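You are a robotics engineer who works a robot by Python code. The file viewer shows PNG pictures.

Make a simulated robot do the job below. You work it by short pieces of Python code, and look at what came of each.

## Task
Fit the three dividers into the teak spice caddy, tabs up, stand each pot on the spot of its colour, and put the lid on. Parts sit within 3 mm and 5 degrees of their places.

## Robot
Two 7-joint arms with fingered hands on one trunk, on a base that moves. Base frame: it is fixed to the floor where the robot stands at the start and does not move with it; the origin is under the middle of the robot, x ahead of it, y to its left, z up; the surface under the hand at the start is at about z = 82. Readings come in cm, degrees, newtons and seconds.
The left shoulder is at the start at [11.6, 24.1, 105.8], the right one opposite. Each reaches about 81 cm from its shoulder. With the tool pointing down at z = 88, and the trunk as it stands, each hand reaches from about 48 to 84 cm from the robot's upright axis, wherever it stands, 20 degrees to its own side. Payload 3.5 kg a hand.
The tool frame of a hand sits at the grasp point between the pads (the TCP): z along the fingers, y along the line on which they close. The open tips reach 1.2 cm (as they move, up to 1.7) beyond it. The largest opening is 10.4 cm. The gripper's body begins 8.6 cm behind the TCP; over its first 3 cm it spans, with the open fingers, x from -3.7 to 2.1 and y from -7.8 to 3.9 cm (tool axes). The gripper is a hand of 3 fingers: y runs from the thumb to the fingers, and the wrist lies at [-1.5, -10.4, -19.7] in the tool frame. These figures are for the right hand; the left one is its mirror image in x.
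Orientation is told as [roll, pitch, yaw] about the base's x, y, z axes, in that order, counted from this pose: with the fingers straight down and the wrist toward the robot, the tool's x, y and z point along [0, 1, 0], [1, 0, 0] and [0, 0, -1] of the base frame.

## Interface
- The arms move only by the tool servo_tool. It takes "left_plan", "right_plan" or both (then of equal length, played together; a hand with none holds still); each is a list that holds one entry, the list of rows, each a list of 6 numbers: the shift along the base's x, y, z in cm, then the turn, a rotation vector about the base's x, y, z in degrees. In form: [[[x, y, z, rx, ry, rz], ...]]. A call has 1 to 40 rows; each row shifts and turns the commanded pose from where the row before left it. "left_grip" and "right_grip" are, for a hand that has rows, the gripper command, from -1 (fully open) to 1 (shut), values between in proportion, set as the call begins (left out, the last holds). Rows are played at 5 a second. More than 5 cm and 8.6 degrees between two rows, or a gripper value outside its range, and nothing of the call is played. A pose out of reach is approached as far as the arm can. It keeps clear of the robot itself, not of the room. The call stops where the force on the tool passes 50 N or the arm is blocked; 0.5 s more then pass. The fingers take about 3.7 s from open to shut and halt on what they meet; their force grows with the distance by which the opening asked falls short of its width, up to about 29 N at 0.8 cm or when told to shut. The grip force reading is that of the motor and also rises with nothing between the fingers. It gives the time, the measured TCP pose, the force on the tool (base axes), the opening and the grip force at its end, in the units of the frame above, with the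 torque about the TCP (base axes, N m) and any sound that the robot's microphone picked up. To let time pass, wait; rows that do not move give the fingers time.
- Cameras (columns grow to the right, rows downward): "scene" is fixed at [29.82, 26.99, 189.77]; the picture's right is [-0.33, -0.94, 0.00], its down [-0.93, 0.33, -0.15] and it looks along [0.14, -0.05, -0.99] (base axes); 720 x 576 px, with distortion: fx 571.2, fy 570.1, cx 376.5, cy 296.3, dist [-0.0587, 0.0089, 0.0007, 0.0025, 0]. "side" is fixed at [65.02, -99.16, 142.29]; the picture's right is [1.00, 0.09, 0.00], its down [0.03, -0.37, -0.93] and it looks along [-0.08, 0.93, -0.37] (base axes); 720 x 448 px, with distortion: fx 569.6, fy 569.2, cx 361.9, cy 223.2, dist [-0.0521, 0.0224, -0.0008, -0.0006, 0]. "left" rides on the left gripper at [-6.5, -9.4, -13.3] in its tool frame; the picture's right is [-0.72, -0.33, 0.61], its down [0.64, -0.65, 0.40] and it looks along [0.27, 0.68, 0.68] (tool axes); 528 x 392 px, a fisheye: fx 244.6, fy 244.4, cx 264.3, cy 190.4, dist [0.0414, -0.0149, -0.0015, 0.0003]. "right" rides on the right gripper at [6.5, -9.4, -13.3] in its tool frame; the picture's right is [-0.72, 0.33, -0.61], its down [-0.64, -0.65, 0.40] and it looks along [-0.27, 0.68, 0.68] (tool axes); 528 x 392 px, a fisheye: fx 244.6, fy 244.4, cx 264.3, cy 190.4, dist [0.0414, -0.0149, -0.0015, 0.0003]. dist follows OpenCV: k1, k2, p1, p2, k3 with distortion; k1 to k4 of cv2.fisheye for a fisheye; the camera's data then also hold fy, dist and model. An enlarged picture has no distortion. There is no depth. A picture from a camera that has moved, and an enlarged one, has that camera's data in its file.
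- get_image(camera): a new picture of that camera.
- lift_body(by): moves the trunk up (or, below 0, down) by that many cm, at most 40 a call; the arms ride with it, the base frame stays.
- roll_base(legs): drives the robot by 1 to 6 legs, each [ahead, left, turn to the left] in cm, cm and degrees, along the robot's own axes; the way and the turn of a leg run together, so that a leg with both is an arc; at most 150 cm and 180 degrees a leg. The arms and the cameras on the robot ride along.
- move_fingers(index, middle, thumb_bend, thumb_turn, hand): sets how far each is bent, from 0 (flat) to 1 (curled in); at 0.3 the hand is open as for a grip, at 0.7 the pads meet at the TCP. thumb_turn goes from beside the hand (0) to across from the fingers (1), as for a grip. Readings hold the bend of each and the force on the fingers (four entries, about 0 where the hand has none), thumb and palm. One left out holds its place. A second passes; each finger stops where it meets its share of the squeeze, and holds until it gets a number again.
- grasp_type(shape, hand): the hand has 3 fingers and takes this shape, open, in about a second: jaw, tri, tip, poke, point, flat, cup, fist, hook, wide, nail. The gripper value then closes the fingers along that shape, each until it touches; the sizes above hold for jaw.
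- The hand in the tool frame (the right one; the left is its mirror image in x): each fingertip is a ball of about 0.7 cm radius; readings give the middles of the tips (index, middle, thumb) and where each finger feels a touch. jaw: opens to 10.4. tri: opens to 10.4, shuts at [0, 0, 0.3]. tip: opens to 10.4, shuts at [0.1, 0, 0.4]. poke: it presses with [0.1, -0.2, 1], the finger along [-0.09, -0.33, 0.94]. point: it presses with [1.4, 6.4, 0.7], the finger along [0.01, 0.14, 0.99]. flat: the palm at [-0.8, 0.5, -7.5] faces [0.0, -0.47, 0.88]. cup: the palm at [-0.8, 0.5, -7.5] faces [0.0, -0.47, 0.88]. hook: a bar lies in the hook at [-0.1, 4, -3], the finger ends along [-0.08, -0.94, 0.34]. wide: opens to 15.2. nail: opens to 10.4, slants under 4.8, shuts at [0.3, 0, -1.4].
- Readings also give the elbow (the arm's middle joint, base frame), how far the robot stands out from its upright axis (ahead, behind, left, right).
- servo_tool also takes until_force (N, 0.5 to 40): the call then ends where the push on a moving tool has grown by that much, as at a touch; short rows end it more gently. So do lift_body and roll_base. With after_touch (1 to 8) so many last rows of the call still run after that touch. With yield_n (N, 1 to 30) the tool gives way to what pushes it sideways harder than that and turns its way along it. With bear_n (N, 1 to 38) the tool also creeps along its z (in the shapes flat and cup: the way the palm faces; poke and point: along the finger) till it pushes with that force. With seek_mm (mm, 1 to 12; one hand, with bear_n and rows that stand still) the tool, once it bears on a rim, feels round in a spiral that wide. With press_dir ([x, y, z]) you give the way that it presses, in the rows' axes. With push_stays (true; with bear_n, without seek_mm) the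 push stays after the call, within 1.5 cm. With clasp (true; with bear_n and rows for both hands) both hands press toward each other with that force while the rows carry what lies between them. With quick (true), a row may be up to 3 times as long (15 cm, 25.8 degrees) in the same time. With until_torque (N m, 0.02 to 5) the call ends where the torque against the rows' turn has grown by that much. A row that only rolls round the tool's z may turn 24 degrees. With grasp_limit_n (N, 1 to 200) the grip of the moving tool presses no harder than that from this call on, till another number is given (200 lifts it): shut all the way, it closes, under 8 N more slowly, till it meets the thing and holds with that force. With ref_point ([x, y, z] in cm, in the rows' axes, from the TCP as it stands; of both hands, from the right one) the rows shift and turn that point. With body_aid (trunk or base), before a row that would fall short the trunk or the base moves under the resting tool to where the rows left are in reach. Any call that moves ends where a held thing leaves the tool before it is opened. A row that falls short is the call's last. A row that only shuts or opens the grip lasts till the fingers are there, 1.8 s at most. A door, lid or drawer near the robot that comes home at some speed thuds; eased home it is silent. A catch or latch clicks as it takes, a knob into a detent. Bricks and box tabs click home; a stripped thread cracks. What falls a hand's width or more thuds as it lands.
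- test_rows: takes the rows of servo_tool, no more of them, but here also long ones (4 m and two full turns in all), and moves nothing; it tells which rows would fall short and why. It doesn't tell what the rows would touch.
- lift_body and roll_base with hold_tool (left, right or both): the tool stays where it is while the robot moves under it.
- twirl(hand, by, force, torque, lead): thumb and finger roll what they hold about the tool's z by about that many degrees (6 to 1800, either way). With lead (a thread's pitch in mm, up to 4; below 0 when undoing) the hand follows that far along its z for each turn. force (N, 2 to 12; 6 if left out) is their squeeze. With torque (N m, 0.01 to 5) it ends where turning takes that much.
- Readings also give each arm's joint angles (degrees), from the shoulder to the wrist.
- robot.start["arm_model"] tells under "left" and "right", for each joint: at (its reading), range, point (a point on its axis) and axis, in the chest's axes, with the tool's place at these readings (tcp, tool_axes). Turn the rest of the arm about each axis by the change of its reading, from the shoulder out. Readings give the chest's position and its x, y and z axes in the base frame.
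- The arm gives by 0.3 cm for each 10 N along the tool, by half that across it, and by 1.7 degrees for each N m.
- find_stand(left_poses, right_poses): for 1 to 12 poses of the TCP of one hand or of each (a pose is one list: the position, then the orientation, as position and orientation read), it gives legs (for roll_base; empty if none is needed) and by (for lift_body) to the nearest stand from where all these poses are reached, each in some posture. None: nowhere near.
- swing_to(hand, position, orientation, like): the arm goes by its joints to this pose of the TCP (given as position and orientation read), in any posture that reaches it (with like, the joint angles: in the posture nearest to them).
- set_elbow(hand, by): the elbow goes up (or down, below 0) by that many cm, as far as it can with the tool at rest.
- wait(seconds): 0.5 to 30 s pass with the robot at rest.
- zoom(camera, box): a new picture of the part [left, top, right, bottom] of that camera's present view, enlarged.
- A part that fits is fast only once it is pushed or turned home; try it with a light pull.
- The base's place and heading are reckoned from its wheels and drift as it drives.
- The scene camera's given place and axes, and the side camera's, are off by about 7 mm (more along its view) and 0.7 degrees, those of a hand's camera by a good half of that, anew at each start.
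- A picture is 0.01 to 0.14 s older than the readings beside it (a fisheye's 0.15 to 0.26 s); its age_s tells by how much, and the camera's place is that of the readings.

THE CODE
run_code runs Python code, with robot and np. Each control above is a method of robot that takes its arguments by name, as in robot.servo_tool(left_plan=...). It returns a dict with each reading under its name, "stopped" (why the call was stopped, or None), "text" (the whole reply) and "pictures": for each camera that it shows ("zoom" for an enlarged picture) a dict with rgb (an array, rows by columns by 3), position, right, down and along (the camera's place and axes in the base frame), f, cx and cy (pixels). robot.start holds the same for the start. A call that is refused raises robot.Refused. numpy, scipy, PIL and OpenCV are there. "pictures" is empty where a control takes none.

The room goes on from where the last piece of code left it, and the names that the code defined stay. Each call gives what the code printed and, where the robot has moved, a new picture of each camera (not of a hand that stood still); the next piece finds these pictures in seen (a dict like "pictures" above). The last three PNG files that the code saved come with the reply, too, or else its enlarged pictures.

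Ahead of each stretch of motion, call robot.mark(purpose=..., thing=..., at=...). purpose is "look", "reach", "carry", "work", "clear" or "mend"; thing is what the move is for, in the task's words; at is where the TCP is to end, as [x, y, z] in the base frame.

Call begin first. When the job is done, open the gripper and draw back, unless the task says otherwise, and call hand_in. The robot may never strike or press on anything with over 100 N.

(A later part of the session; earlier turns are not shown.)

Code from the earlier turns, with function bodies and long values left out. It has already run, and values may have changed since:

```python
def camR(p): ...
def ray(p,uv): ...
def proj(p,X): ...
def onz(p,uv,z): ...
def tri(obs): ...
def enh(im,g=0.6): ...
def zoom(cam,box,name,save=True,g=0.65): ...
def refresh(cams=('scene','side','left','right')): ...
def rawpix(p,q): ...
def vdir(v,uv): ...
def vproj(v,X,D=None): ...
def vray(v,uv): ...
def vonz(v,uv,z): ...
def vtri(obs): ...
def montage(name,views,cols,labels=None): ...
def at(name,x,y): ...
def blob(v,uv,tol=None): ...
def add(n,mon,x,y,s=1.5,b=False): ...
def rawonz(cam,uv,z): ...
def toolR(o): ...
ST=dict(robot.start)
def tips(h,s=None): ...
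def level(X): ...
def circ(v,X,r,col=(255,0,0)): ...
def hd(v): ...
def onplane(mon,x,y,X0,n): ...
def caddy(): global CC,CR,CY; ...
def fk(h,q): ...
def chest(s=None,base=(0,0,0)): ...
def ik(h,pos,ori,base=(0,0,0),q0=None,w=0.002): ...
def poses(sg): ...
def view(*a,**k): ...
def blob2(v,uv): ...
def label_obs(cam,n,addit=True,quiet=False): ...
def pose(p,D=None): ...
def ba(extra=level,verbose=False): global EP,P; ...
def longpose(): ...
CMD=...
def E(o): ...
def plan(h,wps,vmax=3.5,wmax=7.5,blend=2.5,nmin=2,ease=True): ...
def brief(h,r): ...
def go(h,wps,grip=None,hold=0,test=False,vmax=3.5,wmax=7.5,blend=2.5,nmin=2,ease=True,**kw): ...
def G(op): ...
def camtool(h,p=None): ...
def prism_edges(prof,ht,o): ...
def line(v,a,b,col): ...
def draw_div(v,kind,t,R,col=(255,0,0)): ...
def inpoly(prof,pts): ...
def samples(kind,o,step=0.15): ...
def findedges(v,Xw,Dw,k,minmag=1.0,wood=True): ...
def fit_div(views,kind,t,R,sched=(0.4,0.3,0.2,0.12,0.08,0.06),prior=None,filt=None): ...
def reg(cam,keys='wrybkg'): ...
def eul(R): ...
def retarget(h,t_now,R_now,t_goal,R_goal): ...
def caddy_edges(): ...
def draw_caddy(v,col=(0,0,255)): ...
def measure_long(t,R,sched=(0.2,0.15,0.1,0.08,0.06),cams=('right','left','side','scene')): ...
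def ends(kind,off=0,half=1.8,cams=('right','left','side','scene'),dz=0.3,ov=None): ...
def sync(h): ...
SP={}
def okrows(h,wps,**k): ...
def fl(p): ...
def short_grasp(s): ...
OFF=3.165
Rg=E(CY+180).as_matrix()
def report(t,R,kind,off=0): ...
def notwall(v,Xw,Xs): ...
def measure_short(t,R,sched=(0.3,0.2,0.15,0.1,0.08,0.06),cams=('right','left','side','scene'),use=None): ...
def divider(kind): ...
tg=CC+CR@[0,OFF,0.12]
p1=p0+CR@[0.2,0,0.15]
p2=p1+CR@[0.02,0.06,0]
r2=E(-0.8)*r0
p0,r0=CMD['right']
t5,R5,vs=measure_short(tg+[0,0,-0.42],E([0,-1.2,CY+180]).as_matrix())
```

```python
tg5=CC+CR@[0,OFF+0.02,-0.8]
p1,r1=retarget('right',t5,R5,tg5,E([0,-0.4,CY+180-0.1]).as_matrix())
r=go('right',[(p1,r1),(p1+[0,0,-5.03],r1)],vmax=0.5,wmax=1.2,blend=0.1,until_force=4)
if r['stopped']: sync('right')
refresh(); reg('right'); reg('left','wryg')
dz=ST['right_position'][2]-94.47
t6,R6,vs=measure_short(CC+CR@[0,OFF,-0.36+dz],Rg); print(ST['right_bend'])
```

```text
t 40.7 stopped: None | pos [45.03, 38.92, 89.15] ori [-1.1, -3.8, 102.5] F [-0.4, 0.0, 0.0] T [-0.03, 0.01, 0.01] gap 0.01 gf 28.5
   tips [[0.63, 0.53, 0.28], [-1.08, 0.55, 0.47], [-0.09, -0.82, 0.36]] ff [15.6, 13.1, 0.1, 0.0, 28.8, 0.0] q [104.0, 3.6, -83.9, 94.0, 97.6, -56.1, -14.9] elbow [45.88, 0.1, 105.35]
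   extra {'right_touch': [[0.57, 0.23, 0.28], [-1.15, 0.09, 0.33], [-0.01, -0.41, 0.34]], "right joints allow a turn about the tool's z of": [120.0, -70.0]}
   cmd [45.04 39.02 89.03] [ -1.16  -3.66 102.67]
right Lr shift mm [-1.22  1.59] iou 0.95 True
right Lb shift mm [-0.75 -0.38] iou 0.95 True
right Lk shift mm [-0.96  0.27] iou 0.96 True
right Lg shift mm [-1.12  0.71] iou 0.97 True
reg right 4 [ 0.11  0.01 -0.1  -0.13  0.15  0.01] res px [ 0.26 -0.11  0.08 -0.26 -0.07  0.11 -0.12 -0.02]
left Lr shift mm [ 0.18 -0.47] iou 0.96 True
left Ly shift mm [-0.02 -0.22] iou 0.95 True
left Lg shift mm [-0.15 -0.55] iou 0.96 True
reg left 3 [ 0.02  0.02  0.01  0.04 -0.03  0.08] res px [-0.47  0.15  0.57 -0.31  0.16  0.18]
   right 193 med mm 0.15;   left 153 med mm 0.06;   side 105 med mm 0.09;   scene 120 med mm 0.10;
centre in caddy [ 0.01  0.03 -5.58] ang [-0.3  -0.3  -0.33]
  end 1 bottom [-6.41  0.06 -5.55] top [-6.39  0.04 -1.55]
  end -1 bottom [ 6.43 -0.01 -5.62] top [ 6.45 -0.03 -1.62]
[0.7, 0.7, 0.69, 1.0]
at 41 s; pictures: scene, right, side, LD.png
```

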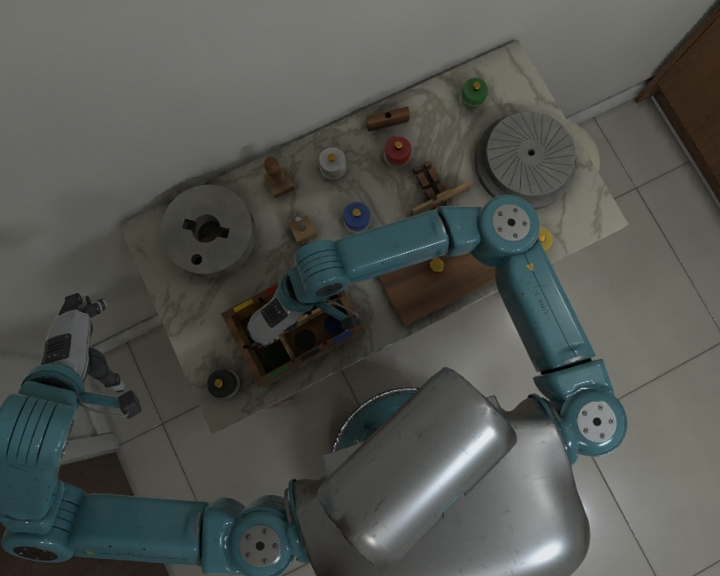

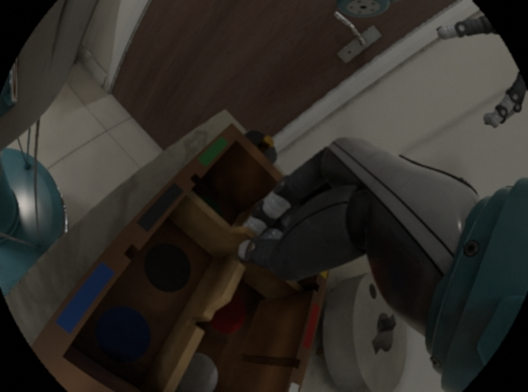

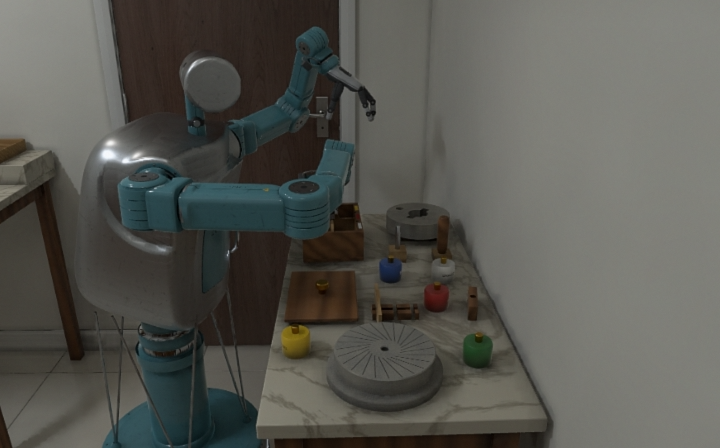

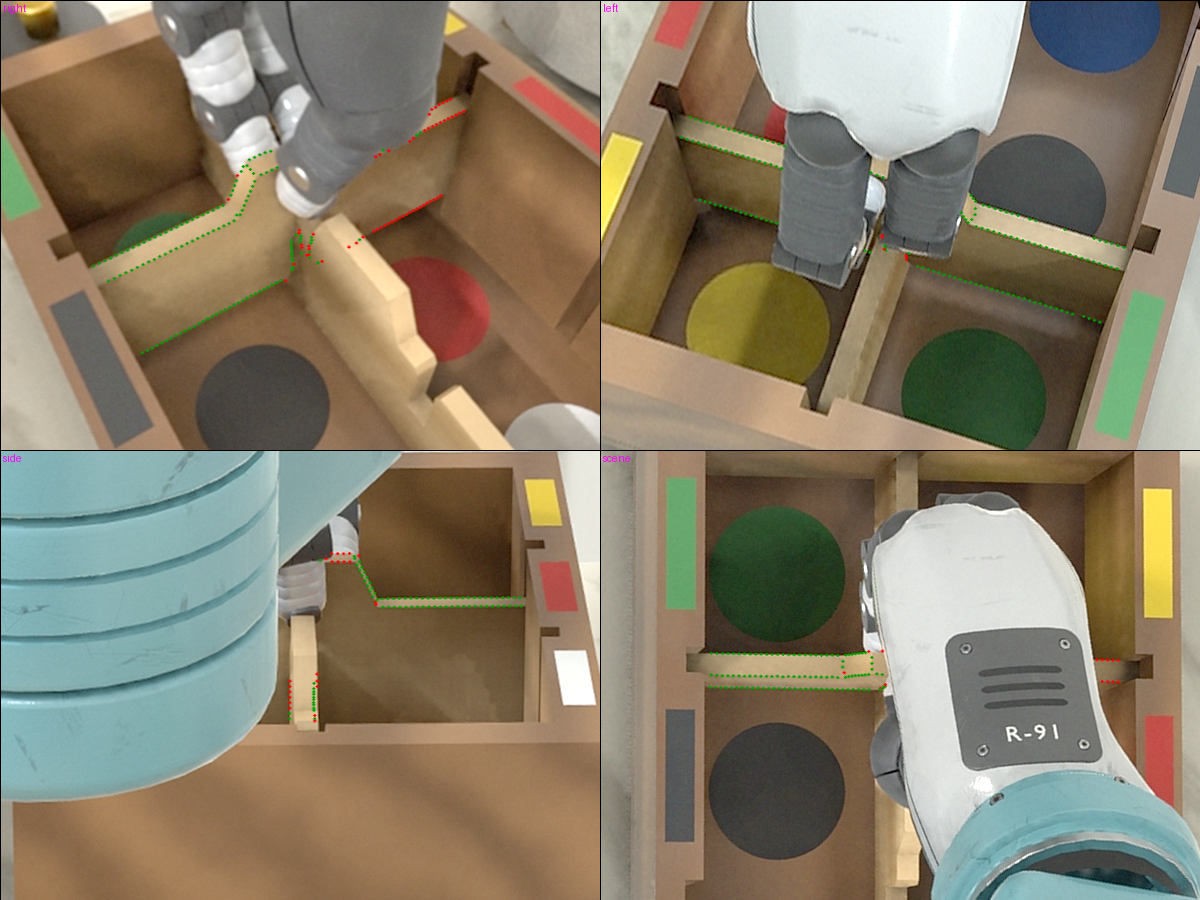

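```python
robot.mark(purpose='clear',thing='first short divider',at=fl(CMD['right'][0]))
r=robot.move_fingers(index=0.64,middle=0.64,thumb_bend=0.672,hand='right'); ST.update(r); brief('right',r); print(ST['right_bend'])
refresh(); reg('right'); reg('left','wryg')
t7,R7,vs=measure_short(CC+CR@[0,OFF,-6.6],Rg)
```

```text
t 42.0 stopped: None | pos [44.87, 38.89, 89.27] ori [-1.1, -3.8, 102.5] F [0.9, 1.5, 1.3] T [-0.01, -0.02, 0.02] gap 1.25 gf 0.9
   tips [[0.51, 1.44, 0.35], [-1.13, 1.41, 0.23], [-0.27, -1.27, 0.29]] ff [0.0, 0.0, 0.1, 0.1, 2.3, 0.0] q [104.0, 3.4, -83.9, 93.9, 97.5, -56.1, -14.8] elbow [45.72, 0.3, 105.5]
   extra {'left_mean force': [-0.23, -0.1, -0.19], 'right_mean force': [-0.17, 0.6, 0.98], 'right_touch': [None, None, [-0.12, -1.44, 0.55]]}
[0.66, 0.65, 0.67, 1.0]
right Lr shift mm [-1.06 -0.12] iou 0.96 True
right Lb shift mm [-0.64 -0.3 ] iou 0.97 True
right Lk shift mm [-0.81 -0.5 ] iou 0.97 True
right Lg shift mm [-1.01 -0.57] iou 0.97 True
reg right 4 [ 0.    0.07  0.03 -0.14  0.06  0.1 ] res px [ 0.27  0.02  0.15 -0.26 -0.09  0.07 -0.09 -0.02]
left Lr shift mm [ 0.2  -0.46] iou 0.96 True
left Ly shift mm [-0.03 -0.18] iou 0.95 True
left Lg shift mm [-0.08 -0.57] iou 0.95 True
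reg left 3 [ 0.02  0.02  0.02  0.05 -0.03  0.09] res px [-0.5   0.17  0.63 -0.34  0.16  0.19]
   right 182 med mm 0.13;   left 107 med mm 0.06;   side 89 med mm 0.06;   scene 120 med mm 0.06;
centre in caddy [ 0.03 -0.04 -6.58] ang [ 0.37 -0.   -0.12]
  end 1 bottom [-6.39 -0.03 -6.58] top [-6.39 -0.   -2.58]
  end -1 bottom [ 6.45 -0.05 -6.58] top [ 6.45 -0.03 -2.58]
at 42 s; pictures: scene, right, side, LD.png
```

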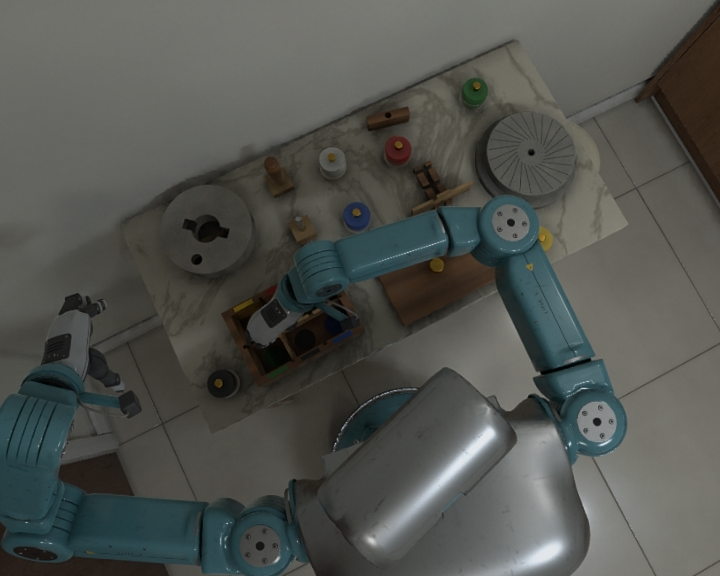

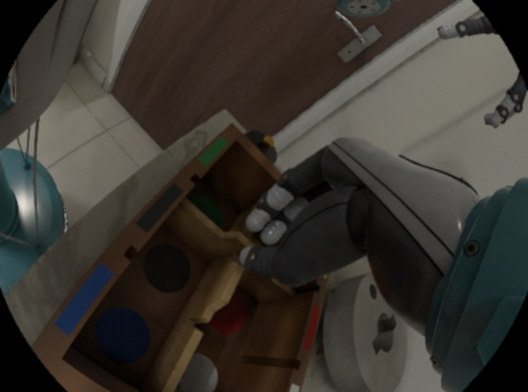

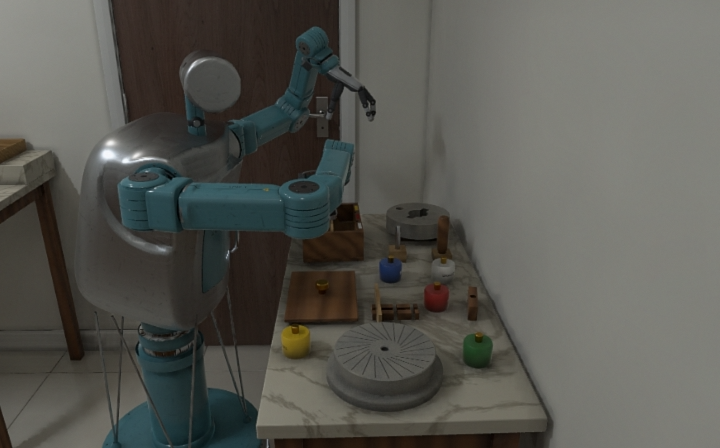

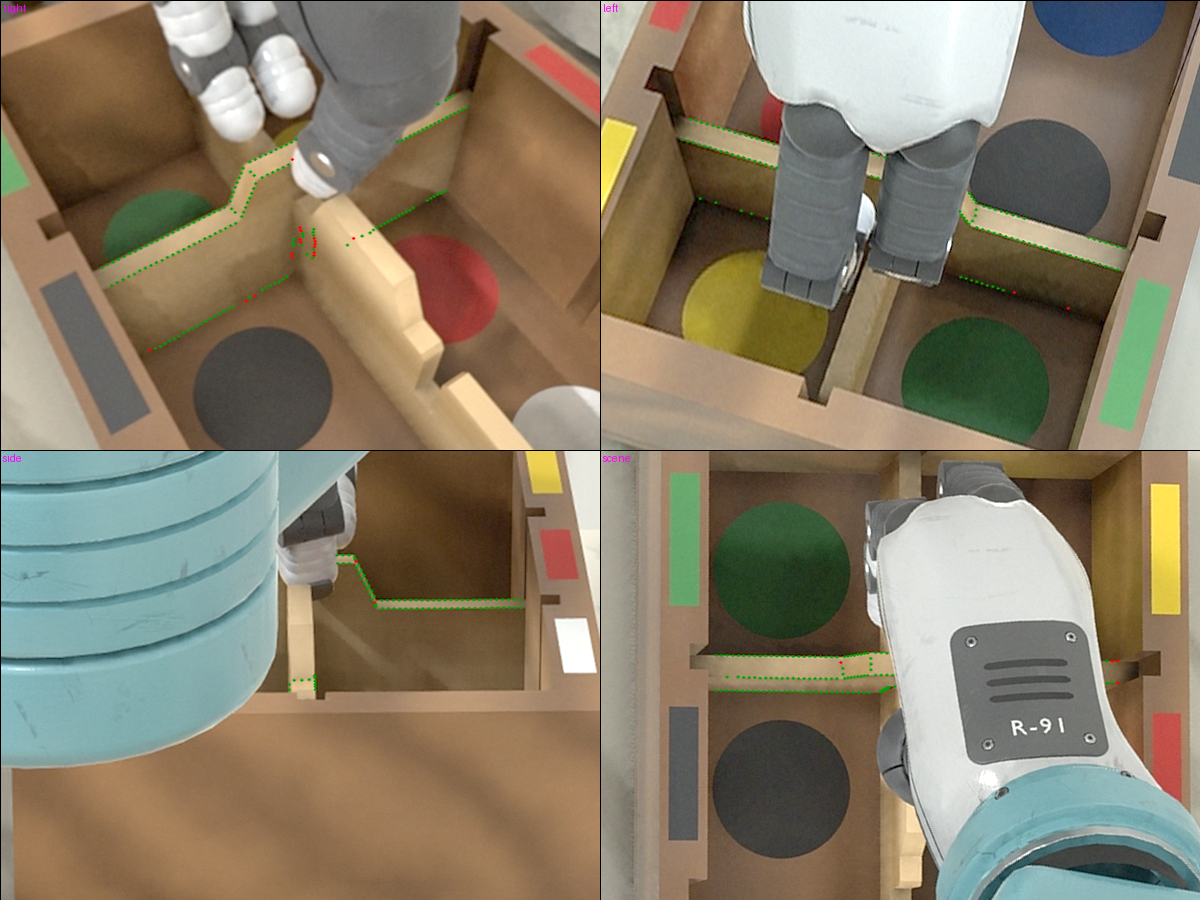

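```python
gp,gr=short_grasp('S1'); gp=gp+[0.1,0.1,-0.02]; gr=E(1.2)*gr; p0,r0=CMD['right']
wps=[([p0[0],p0[1]+0.2,94.0],r0),([gp[0],gp[1],93.0],gr),(gp,gr)]
okrows('right',wps,vmax=3.0)
robot.mark(purpose='reach',thing='second short divider',at=fl(gp))
r=go('right',wps,grip=G(1.6),vmax=3.0)
refresh()
T=np.array(ST['right_position']); X=T+[0,0,-1]
vs=[view('side',X,6,520),view('right',X-[0,0,1],9,520),view('scene',X,8,520),view('scene',CC,12,520)]
for v in vs[:3]:
    for t_ in tips('right'): circ(v,t_,0.7)
    draw_div(v,'short',*SP['S1'],col=(0,0,255))
draw_caddy(vs[3])
montage('H',vs,2); print(ST['right_bend'])
```

```text
t 46.1 stopped: None | pos [59.54, 2.13, 86.98] ori [0.1, -4.7, 8.1] F [0.3, 1.1, 0.8] T [-0.01, 0.0, -0.02] gap 1.51 gf 0.0
   tips [[0.63, 1.49, 0.39], [-1.07, 1.54, 0.48], [-0.04, -1.56, 0.28]] ff [0.0, 0.0, 0.0, 0.1, 0.0, 0.1] q [108.6, 58.3, -93.5, 123.7, 53.8, -67.4, 65.2] elbow [33.32, -25.12, 106.72]
   extra {"right joints allow a turn about the tool's z of": [120.0, -210.0]}
   cmd [59.7   2.24 86.9 ] [ 0.   -4.5   8.19]
[0.64, 0.63, 0.64, 1.0]
at 46 s; pictures: scene, right, side, H.png
```

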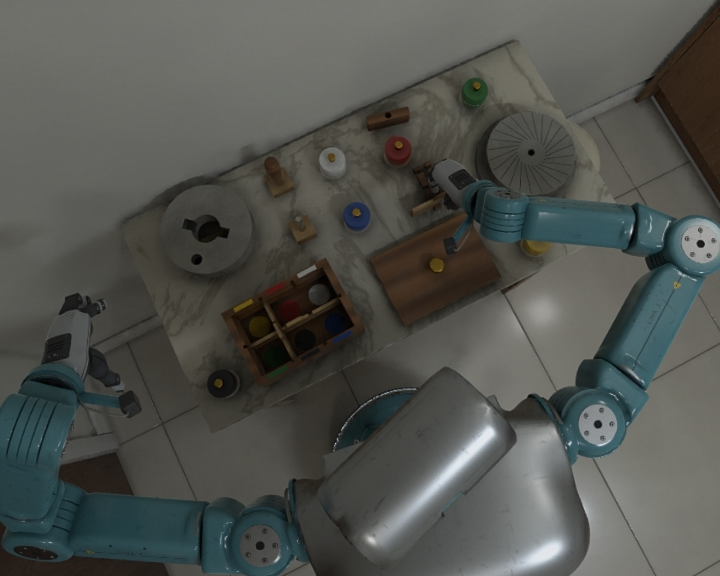

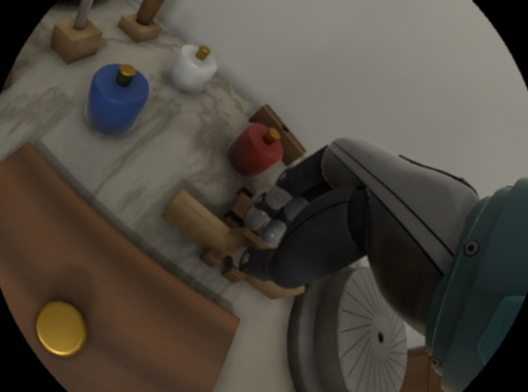

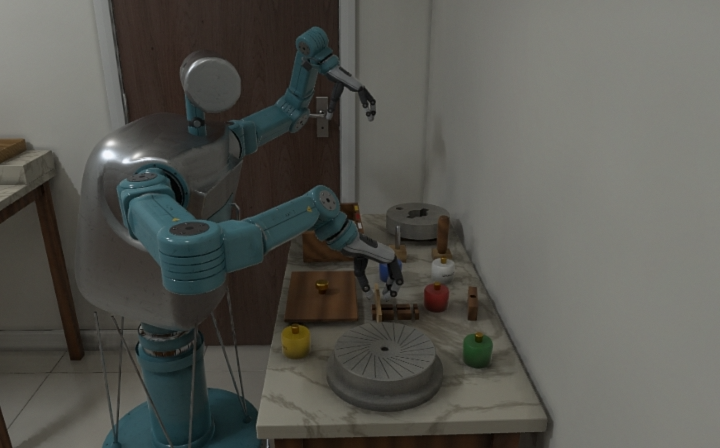

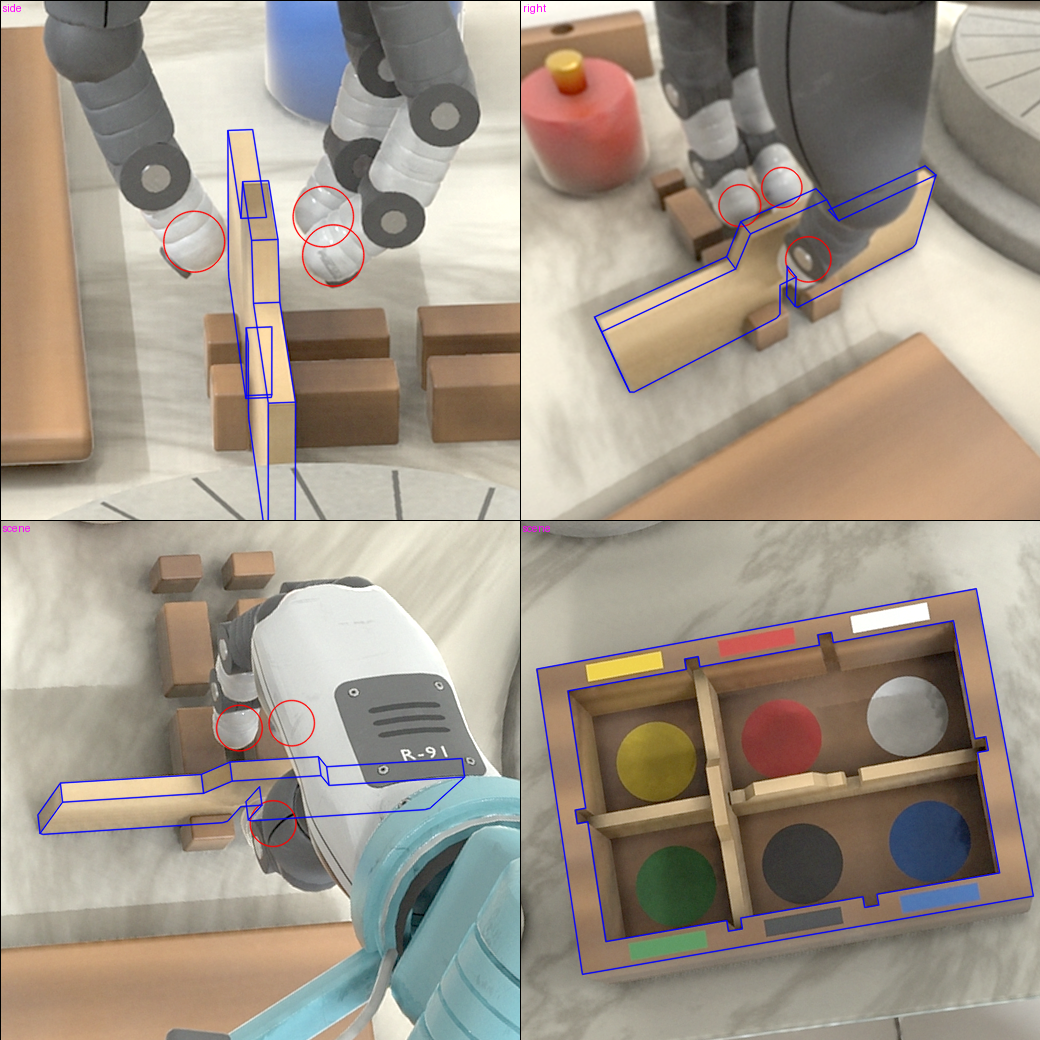

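```python
r=go('right',None,grip=1,hold=1)
assert ST['right_finger_force']>15
refresh(); t,R=SP['S1']
vs=[view('scene',t+[0,0,3],8,560,aspect=.8),view('side',t+[0,0,3.5],6,560,aspect=.8)]
t1,R1=fit_div(vs,'short',t,R,(0.2,0.15,0.1,0.08,0.06)); print(t1,eul(R1))
assert np.linalg.norm(t1-t)<0.5
OFF=-3.165
Rg=E(CY+180).as_matrix(); tg=CC+CR@[0,OFF,0.55]
p,rr=retarget('right',t1,R1,tg,Rg); p0,r0=CMD['right']
wps=[([p0[0],p0[1],97.0],r0),([p[0],p[1],97.8],rr),(p,rr)]
okrows('right',wps)
robot.mark(purpose='carry',thing='second short divider',at=fl([p[0],p[1],89.0]))
r=go('right',wps,hold=2)
refresh(); reg('right'); reg('left','wryg')
t2,R2,vs=measure_short(tg,Rg,sched=(0.4,0.3,0.2,0.15,0.1,0.08,0.06))
ends('short',OFF,ov=(t2,R2))
```

```text
t 47.5 stopped: None | pos [59.54, 2.14, 86.99] ori [0.0, -4.6, 8.1] F [0.0, 0.2, 0.1] T [0.01, -0.04, -0.02] gap 0.0 gf 29.2
   tips [[0.61, 0.67, 0.39], [-0.96, 0.61, 0.32], [0.1, -0.85, 0.23]] ff [17.4, 10.4, 0.1, 0.0, 27.4, 0.0] q [108.6, 58.3, -93.5, 123.7, 53.8, -67.5, 65.1] elbow [33.32, -25.12, 106.72]
   extra {'left_mean force': [-0.03, 0.1, -0.47], 'right_mean force': [0.16, -0.16, 0.17], 'right_touch': [[0.6, 0.3, 0.32], [-1.03, 0.18, 0.44], [-0.07, -0.34, 0.31]], "right joints allow a turn about the tool's z of": [120.0, -210.0]}
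   cmd [59.7   2.24 86.9 ] [ 0.   -4.5   8.19]
   scene 184 med mm 0.06;   side 261 med mm 0.08;
[59.51  2.09 82.11] [ 0.54 -0.69 96.02]
t 51.8 stopped: None | pos [45.91, 32.86, 95.39] ori [-0.9, -5.2, 101.3] F [0.9, -0.2, 0.6] T [0.0, -0.02, -0.03] gap 0.0 gf 29.0
   tips [[0.53, 0.74, 0.39], [-1.18, 0.64, 0.46], [0.07, -0.8, 0.33]] ff [17.7, 10.3, 0.0, 0.0, 27.9, 0.1] q [108.6, 14.6, -77.5, 101.0, 105.5, -61.4, -15.9] elbow [45.21, -5.54, 107.95]
   extra {'left_mean force': [0.05, -0.17, 0.0], 'right_mean force': [-0.18, -0.05, -0.27], 'right_touch': [[0.63, 0.3, 0.2], [-1.24, 0.24, 0.45], [0.03, -0.24, 0.34]], "right joints allow a turn about the tool's z of": [180.0, -110.0]}
   cmd [46.01 32.77 95.28] [ -0.72  -5.01 101.62]
right Lw shift mm [-0.21  0.51] iou 0.97 True
right Lb shift mm [-0.27  0.25] iou 0.97 True
right Lg shift mm [-0.63  0.28] iou 0.96 True
reg right 3 [ 0.02 -0.03 -0.   -0.1   0.08  0.01] res px [-0.05 -0.1  -0.23  0.04  0.19  0.04]
left Lr shift mm [ 0.13 -0.35] iou 0.96 True
left Ly shift mm [ 0.31 -0.4 ] iou 0.96 True
left Lg shift mm [-0.09 -0.58] iou 0.97 True
reg left 3 [-0.02  0.04  0.01  0.04 -0.    0.04] res px [ 0.11 -0.2  -0.06  0.19 -0.07  0.08]
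   right 189 med mm 0.37;   left 161 med mm 0.22;   side 200 med mm 0.17;   scene 160 med mm 0.22;
centre in caddy [0.03 0.06 0.69] ang [-1.98 -0.67  1.08]
  end 1 bottom [-6.39 -0.06  0.76] top [-6.34 -0.2   4.76]
  end -1 bottom [6.45 0.18 0.61] top [6.5  0.04 4.61]
at 52 s; pictures: scene, right, side, LD.png, EN.png
```

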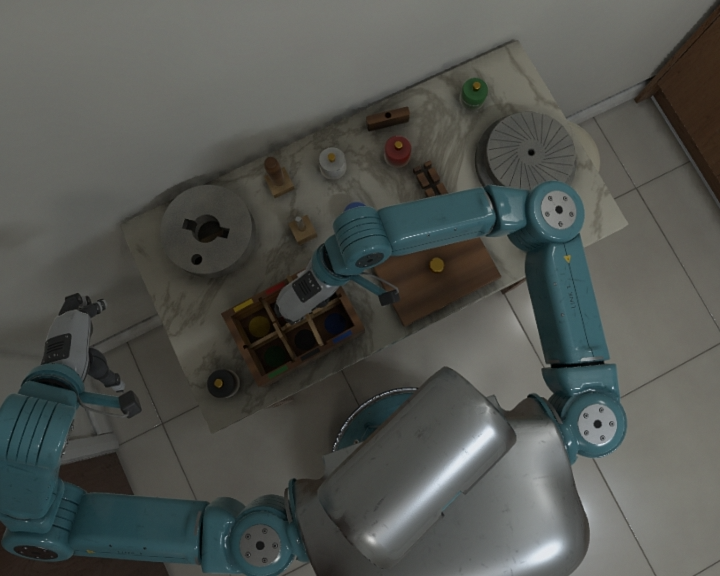

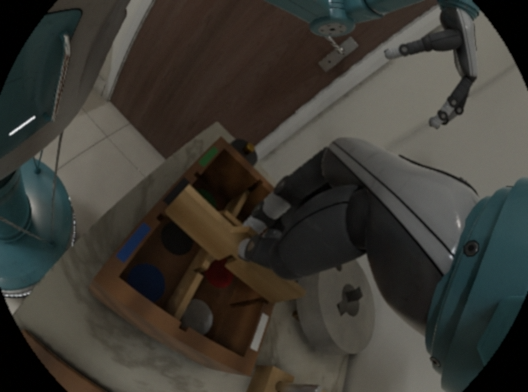

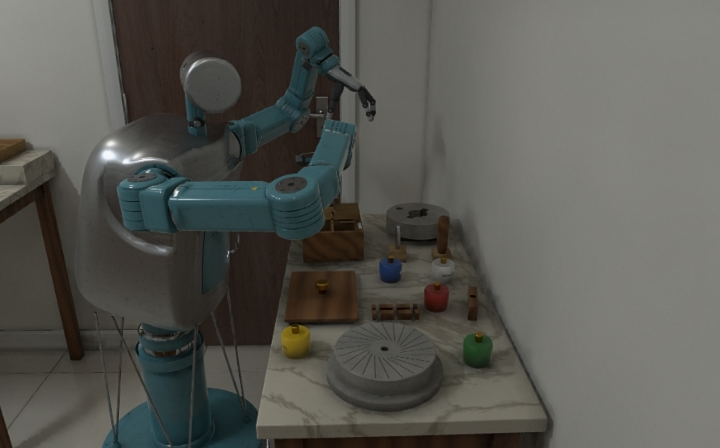

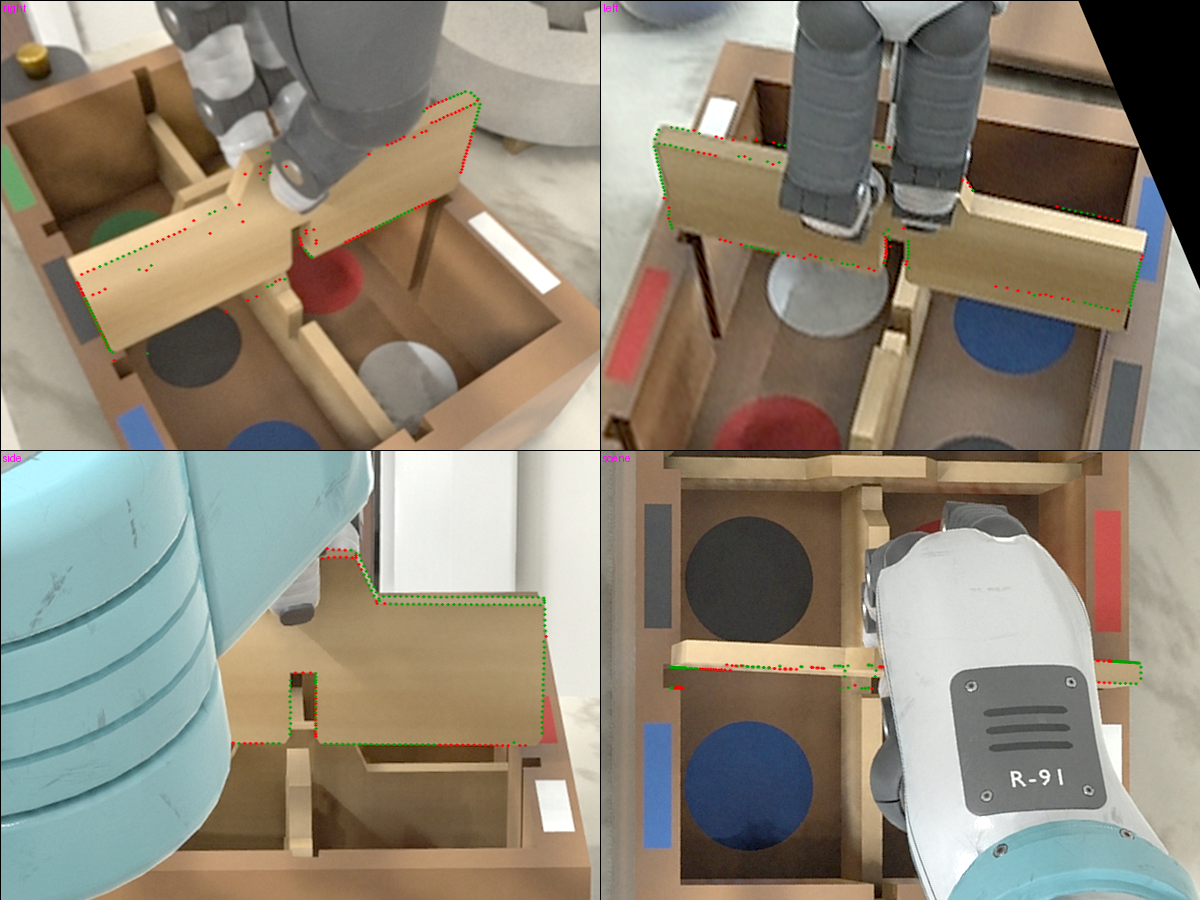

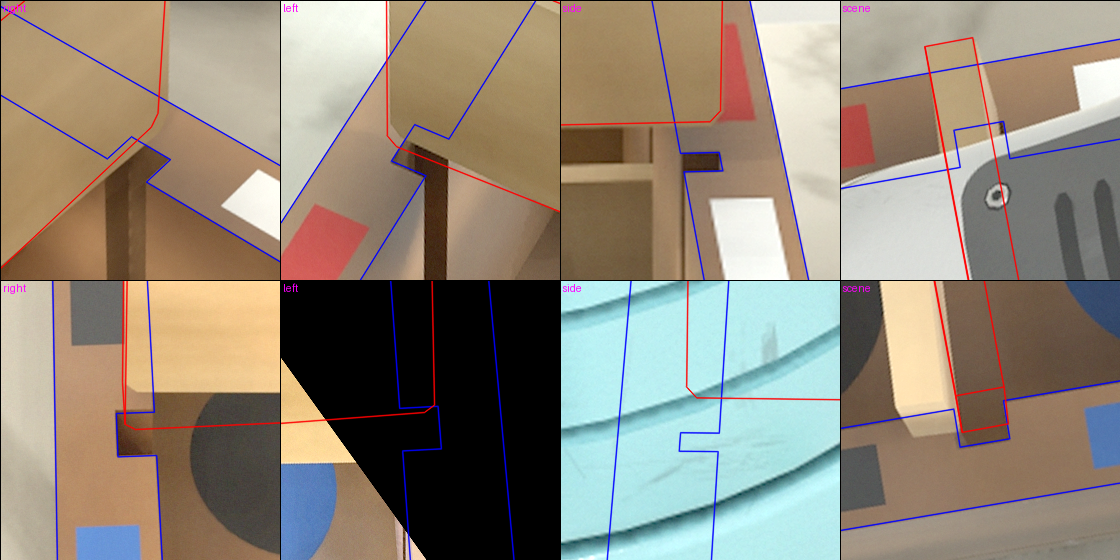

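```python
t2,R2,vs=measure_short(tg+CR@[0.05,0.28,0.05],E(CY+180-2.5).as_matrix(),sched=(0.2,0.15,0.1,0.08,0.06))
ends('short',OFF,ov=(t2,R2))
```

```text
right 283 med mm 0.12;   left 249 med mm 0.13;   side 199 med mm 0.12;   scene 218 med mm 0.06;
centre in caddy [0.07 0.29 0.61] ang [ 0.18 -0.11 -2.48]
  end 1 bottom [-6.34  0.57  0.62] top [-6.34  0.58  4.62]
  end -1 bottom [6.48 0.01 0.6 ] top [6.49 0.02 4.6 ]
at 52 s; pictures: LD.png, EN.png
```

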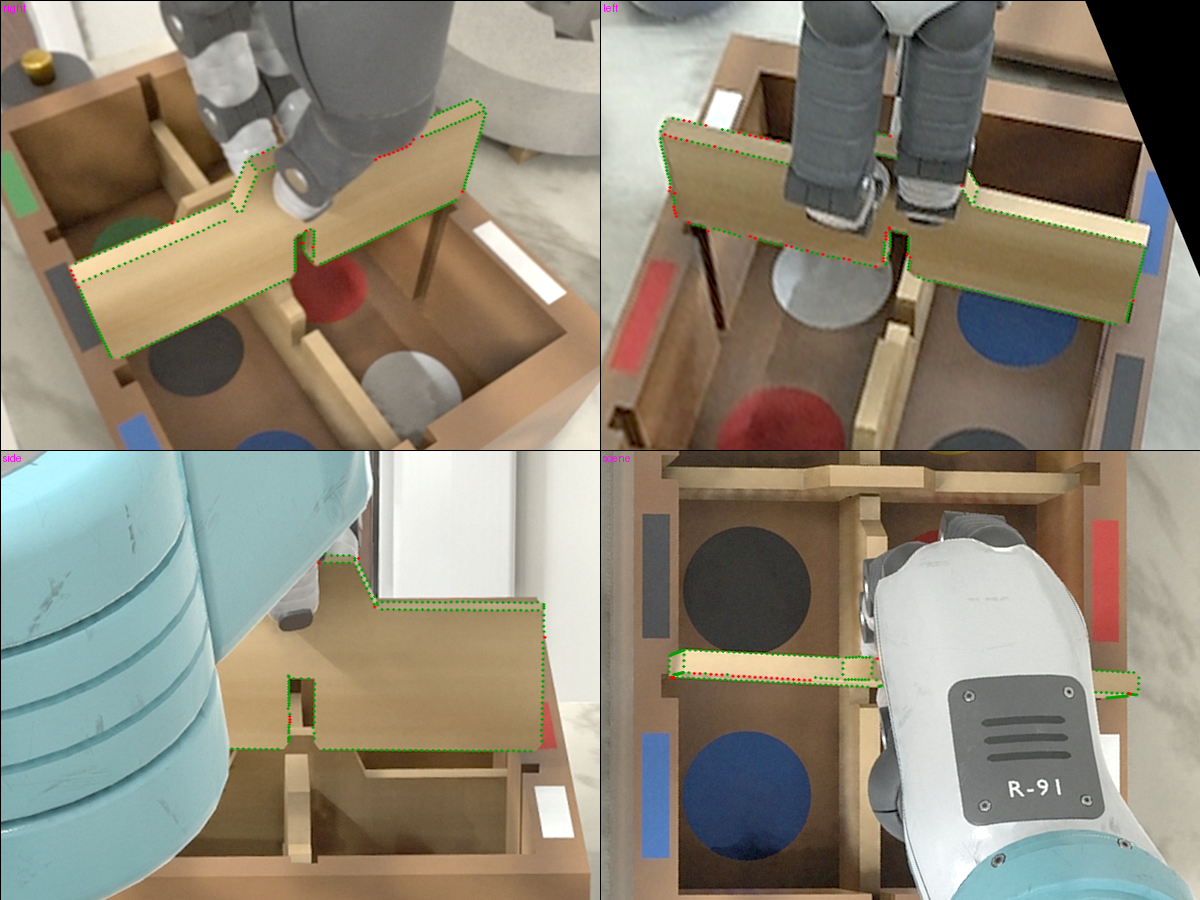

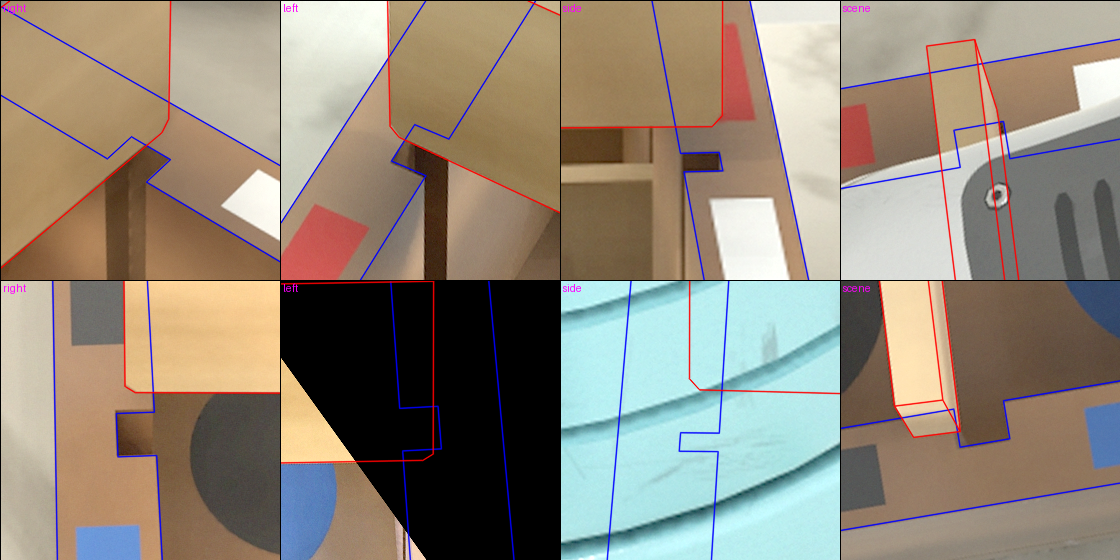

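```python
tg=CC+CR@[0.0,OFF+0.015,0.07]
p,rr=retarget('right',t2,R2,tg,Rg)
r=go('right',[(p,rr)],hold=2,nmin=2)
refresh(); reg('right'); reg('left','wryg')
t3,R3,vs=measure_short(tg,Rg,sched=(0.2,0.15,0.1,0.08,0.06))
ends('short',OFF,half=1.2)
```

```text
t 52.7 stopped: None | pos [45.87, 32.42, 94.81] ori [-0.8, -5.2, 103.9] F [0.0, 1.4, -0.2] T [-0.01, -0.03, 0.03] gap 0.0 gf 28.9
   tips [[0.53, 0.74, 0.39], [-1.18, 0.64, 0.46], [0.07, -0.8, 0.33]] ff [17.7, 10.6, 0.0, 0.0, 28.1, 0.0] q [107.2, 14.8, -77.2, 100.6, 106.5, -62.2, -19.6] elbow [45.37, -6.09, 107.07]
   extra {'left_mean force': [-0.01, -0.39, -0.13], 'right_mean force': [0.27, -0.14, -0.48], 'right_touch': [[0.54, 0.3, 0.3], [-1.2, 0.16, 0.42], [-0.02, -0.33, 0.25]], "right joints allow a turn about the tool's z of": [190.0, -120.0]}
   cmd [45.98 32.47 94.74] [ -0.84  -5.18 104.11]
right Lw shift mm [-0.28  0.76] iou 0.97 True
right Lb shift mm [-0.99  0.55] iou 0.96 True
right Lg shift mm [-1.43  0.36] iou 0.97 True
reg right 3 [ 0.06  0.01  0.07 -0.12  0.11  0.07] res px [-0.02 -0.   -0.11 -0.04  0.15  0.03]
left Lr shift mm [-0.   -0.29] iou 0.96 True
left Ly shift mm [ 0.15 -0.36] iou 0.96 True
left Lg shift mm [-0.16 -0.44] iou 0.97 True
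reg left 3 [-0.02  0.04  0.01  0.04  0.01  0.04] res px [ 0.09 -0.18 -0.04  0.18 -0.07  0.07]
   right 272 med mm 0.10;   left 242 med mm 0.10;   side 191 med mm 0.10;   scene 195 med mm 0.08;
centre in caddy [-0.   -0.04 -0.02] ang [0.16 0.04 0.32]
  end 1 bottom [-6.42 -0.08 -0.02] top [-6.43 -0.07  3.98]
  end -1 bottom [ 6.42 -0.01 -0.01] top [6.41 0.   3.99]
at 53 s; pictures: scene, right, side, LD.png, EN.png
```

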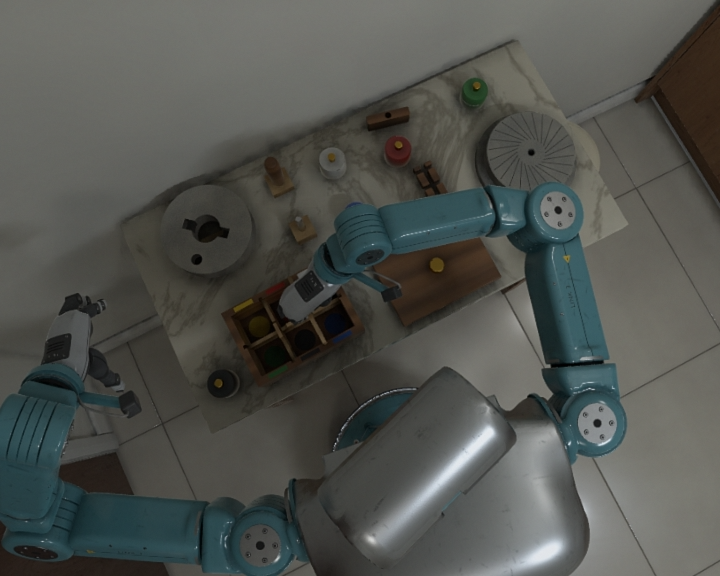

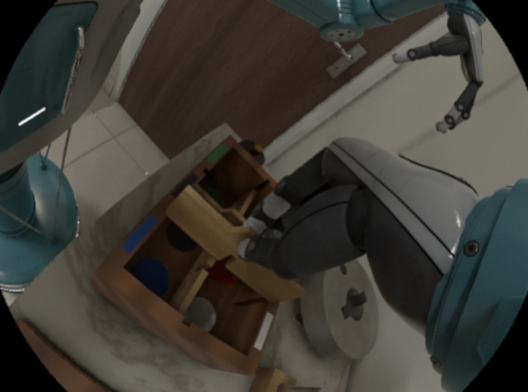

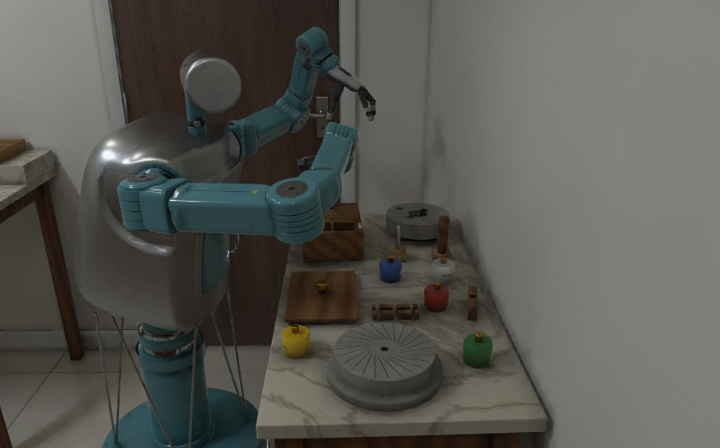

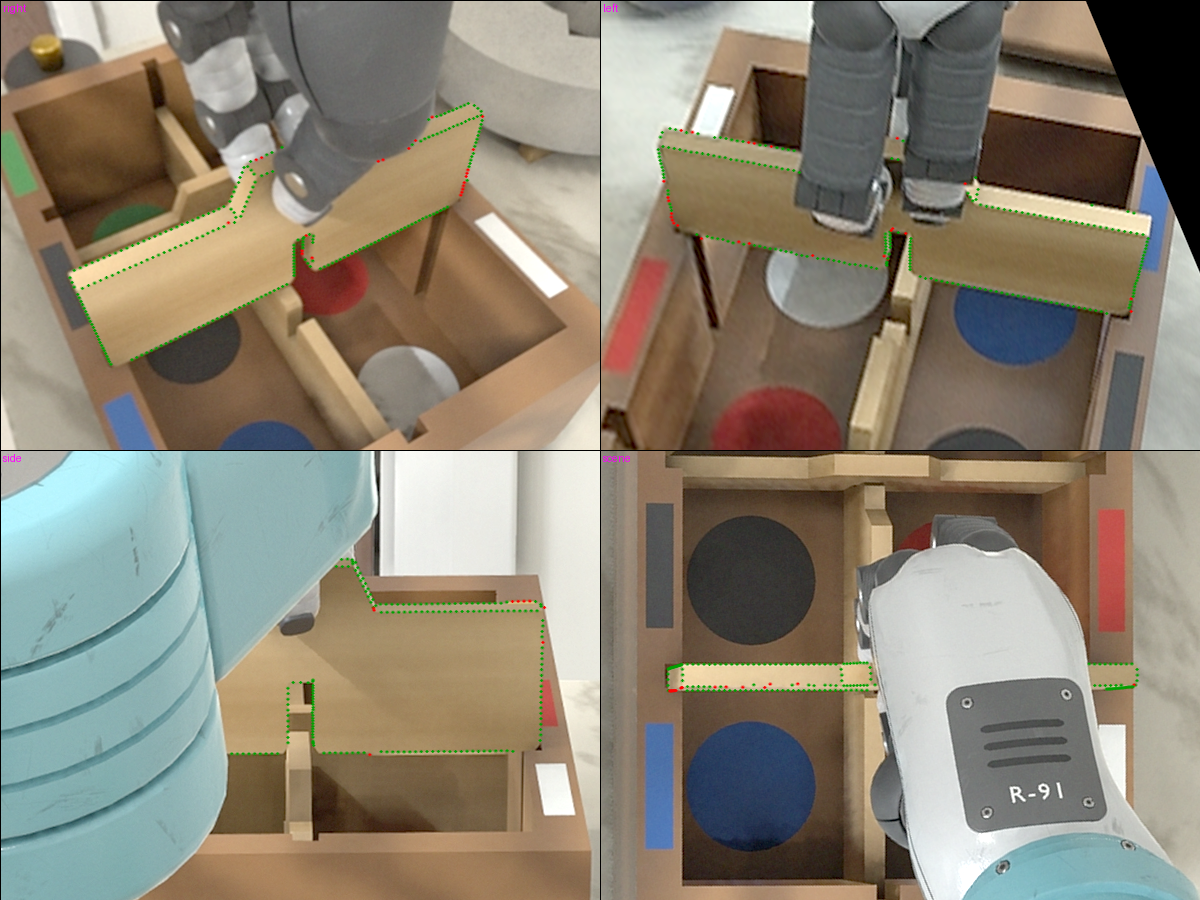

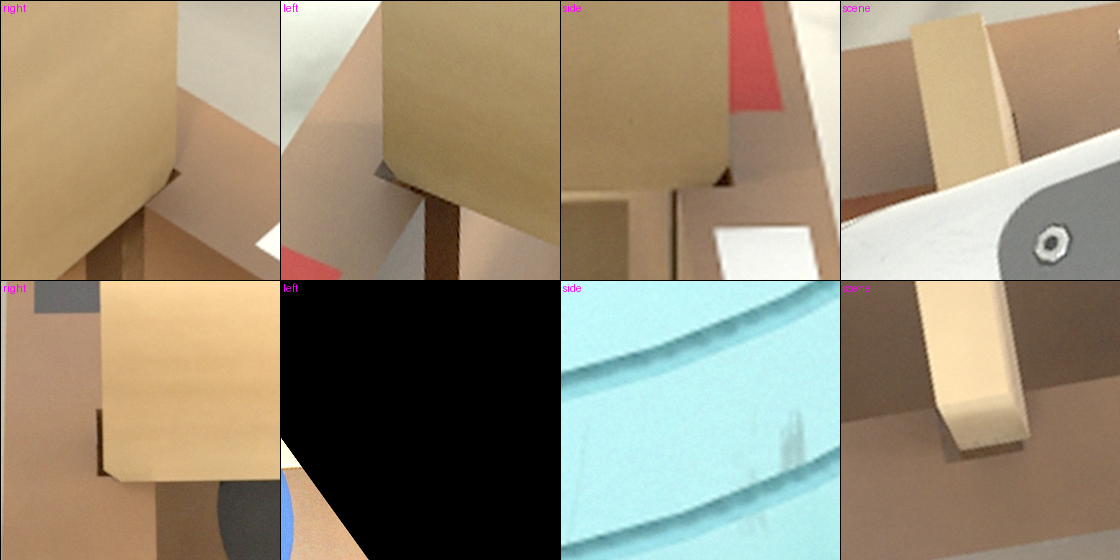

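```python
robot.mark(purpose='work',thing='second short divider',at=[46.0,32.5,89.0])
p0,r0=CMD['right']
r=go('right',[(p0+CR@[0.01,0.04,-0.03],E(-0.35)*r0),(p0+CR@[0.04,0.06,-0.25],E(-1.0)*r0)],vmax=0.1,wmax=0.35,blend=0.01,hold=1,ease=False)
refresh(); reg('right'); reg('left','wryg')
t4,R4,vs=measure_short(tg+[0,0,-0.3],Rg,sched=(0.25,0.2,0.15,0.1,0.08,0.06))
ends('short',OFF,half=1.2)
```

```text
t 53.8 stopped: None | pos [45.92, 32.42, 94.78] ori [-0.9, -5.4, 103.3] F [-0.1, 0.3, 3.6] T [-0.03, 0.0, 0.01] gap 0.0 gf 29.2
   tips [[0.53, 0.74, 0.39], [-1.18, 0.64, 0.46], [0.07, -0.8, 0.33]] ff [18.1, 10.9, 0.1, 0.1, 28.8, 0.0] q [107.2, 14.9, -77.3, 100.9, 106.1, -62.0, -18.9] elbow [45.37, -6.09, 107.07]
   extra {'right_touch': [[0.61, 0.31, 0.33], [-1.25, 0.24, 0.41], [-0.02, -0.3, 0.33]], "right joints allow a turn about the tool's z of": [190.0, -120.0]}
   cmd [46.01 32.53 94.49] [ -0.84  -5.18 103.11]
right Lw shift mm [-0.97  0.56] iou 0.96 True
right Lb shift mm [-0.91 -0.39] iou 0.96 True
right Lg shift mm [-1.2  -0.36] iou 0.96 True
reg right 3 [ 0.03  0.05 -0.01 -0.12  0.06 -0.03] res px [-0.04 -0.08 -0.14  0.05  0.13  0.03]
left Lr shift mm [ 0.08 -0.26] iou 0.95 True
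left Ly shift mm [ 0.27 -0.35] iou 0.97 True
left Lg shift mm [-0.06 -0.49] iou 0.96 True
reg left 3 [-0.02  0.04  0.01  0.04  0.01  0.03] res px [ 0.17 -0.23 -0.11  0.25 -0.1   0.06]
   right 273 med mm 0.10;   left 248 med mm 0.07;   side 195 med mm 0.12;   scene 197 med mm 0.09;
centre in caddy [ 0.06 -0.07 -0.01] ang [ 0.16  0.03 -0.15]
  end 1 bottom [-6.36 -0.05 -0.01] top [-6.36 -0.04  3.99]
  end -1 bottom [ 6.48 -0.09 -0.01] top [ 6.48 -0.08  3.99]
at 54 s; pictures: scene, side, LD.png, EN.png
```

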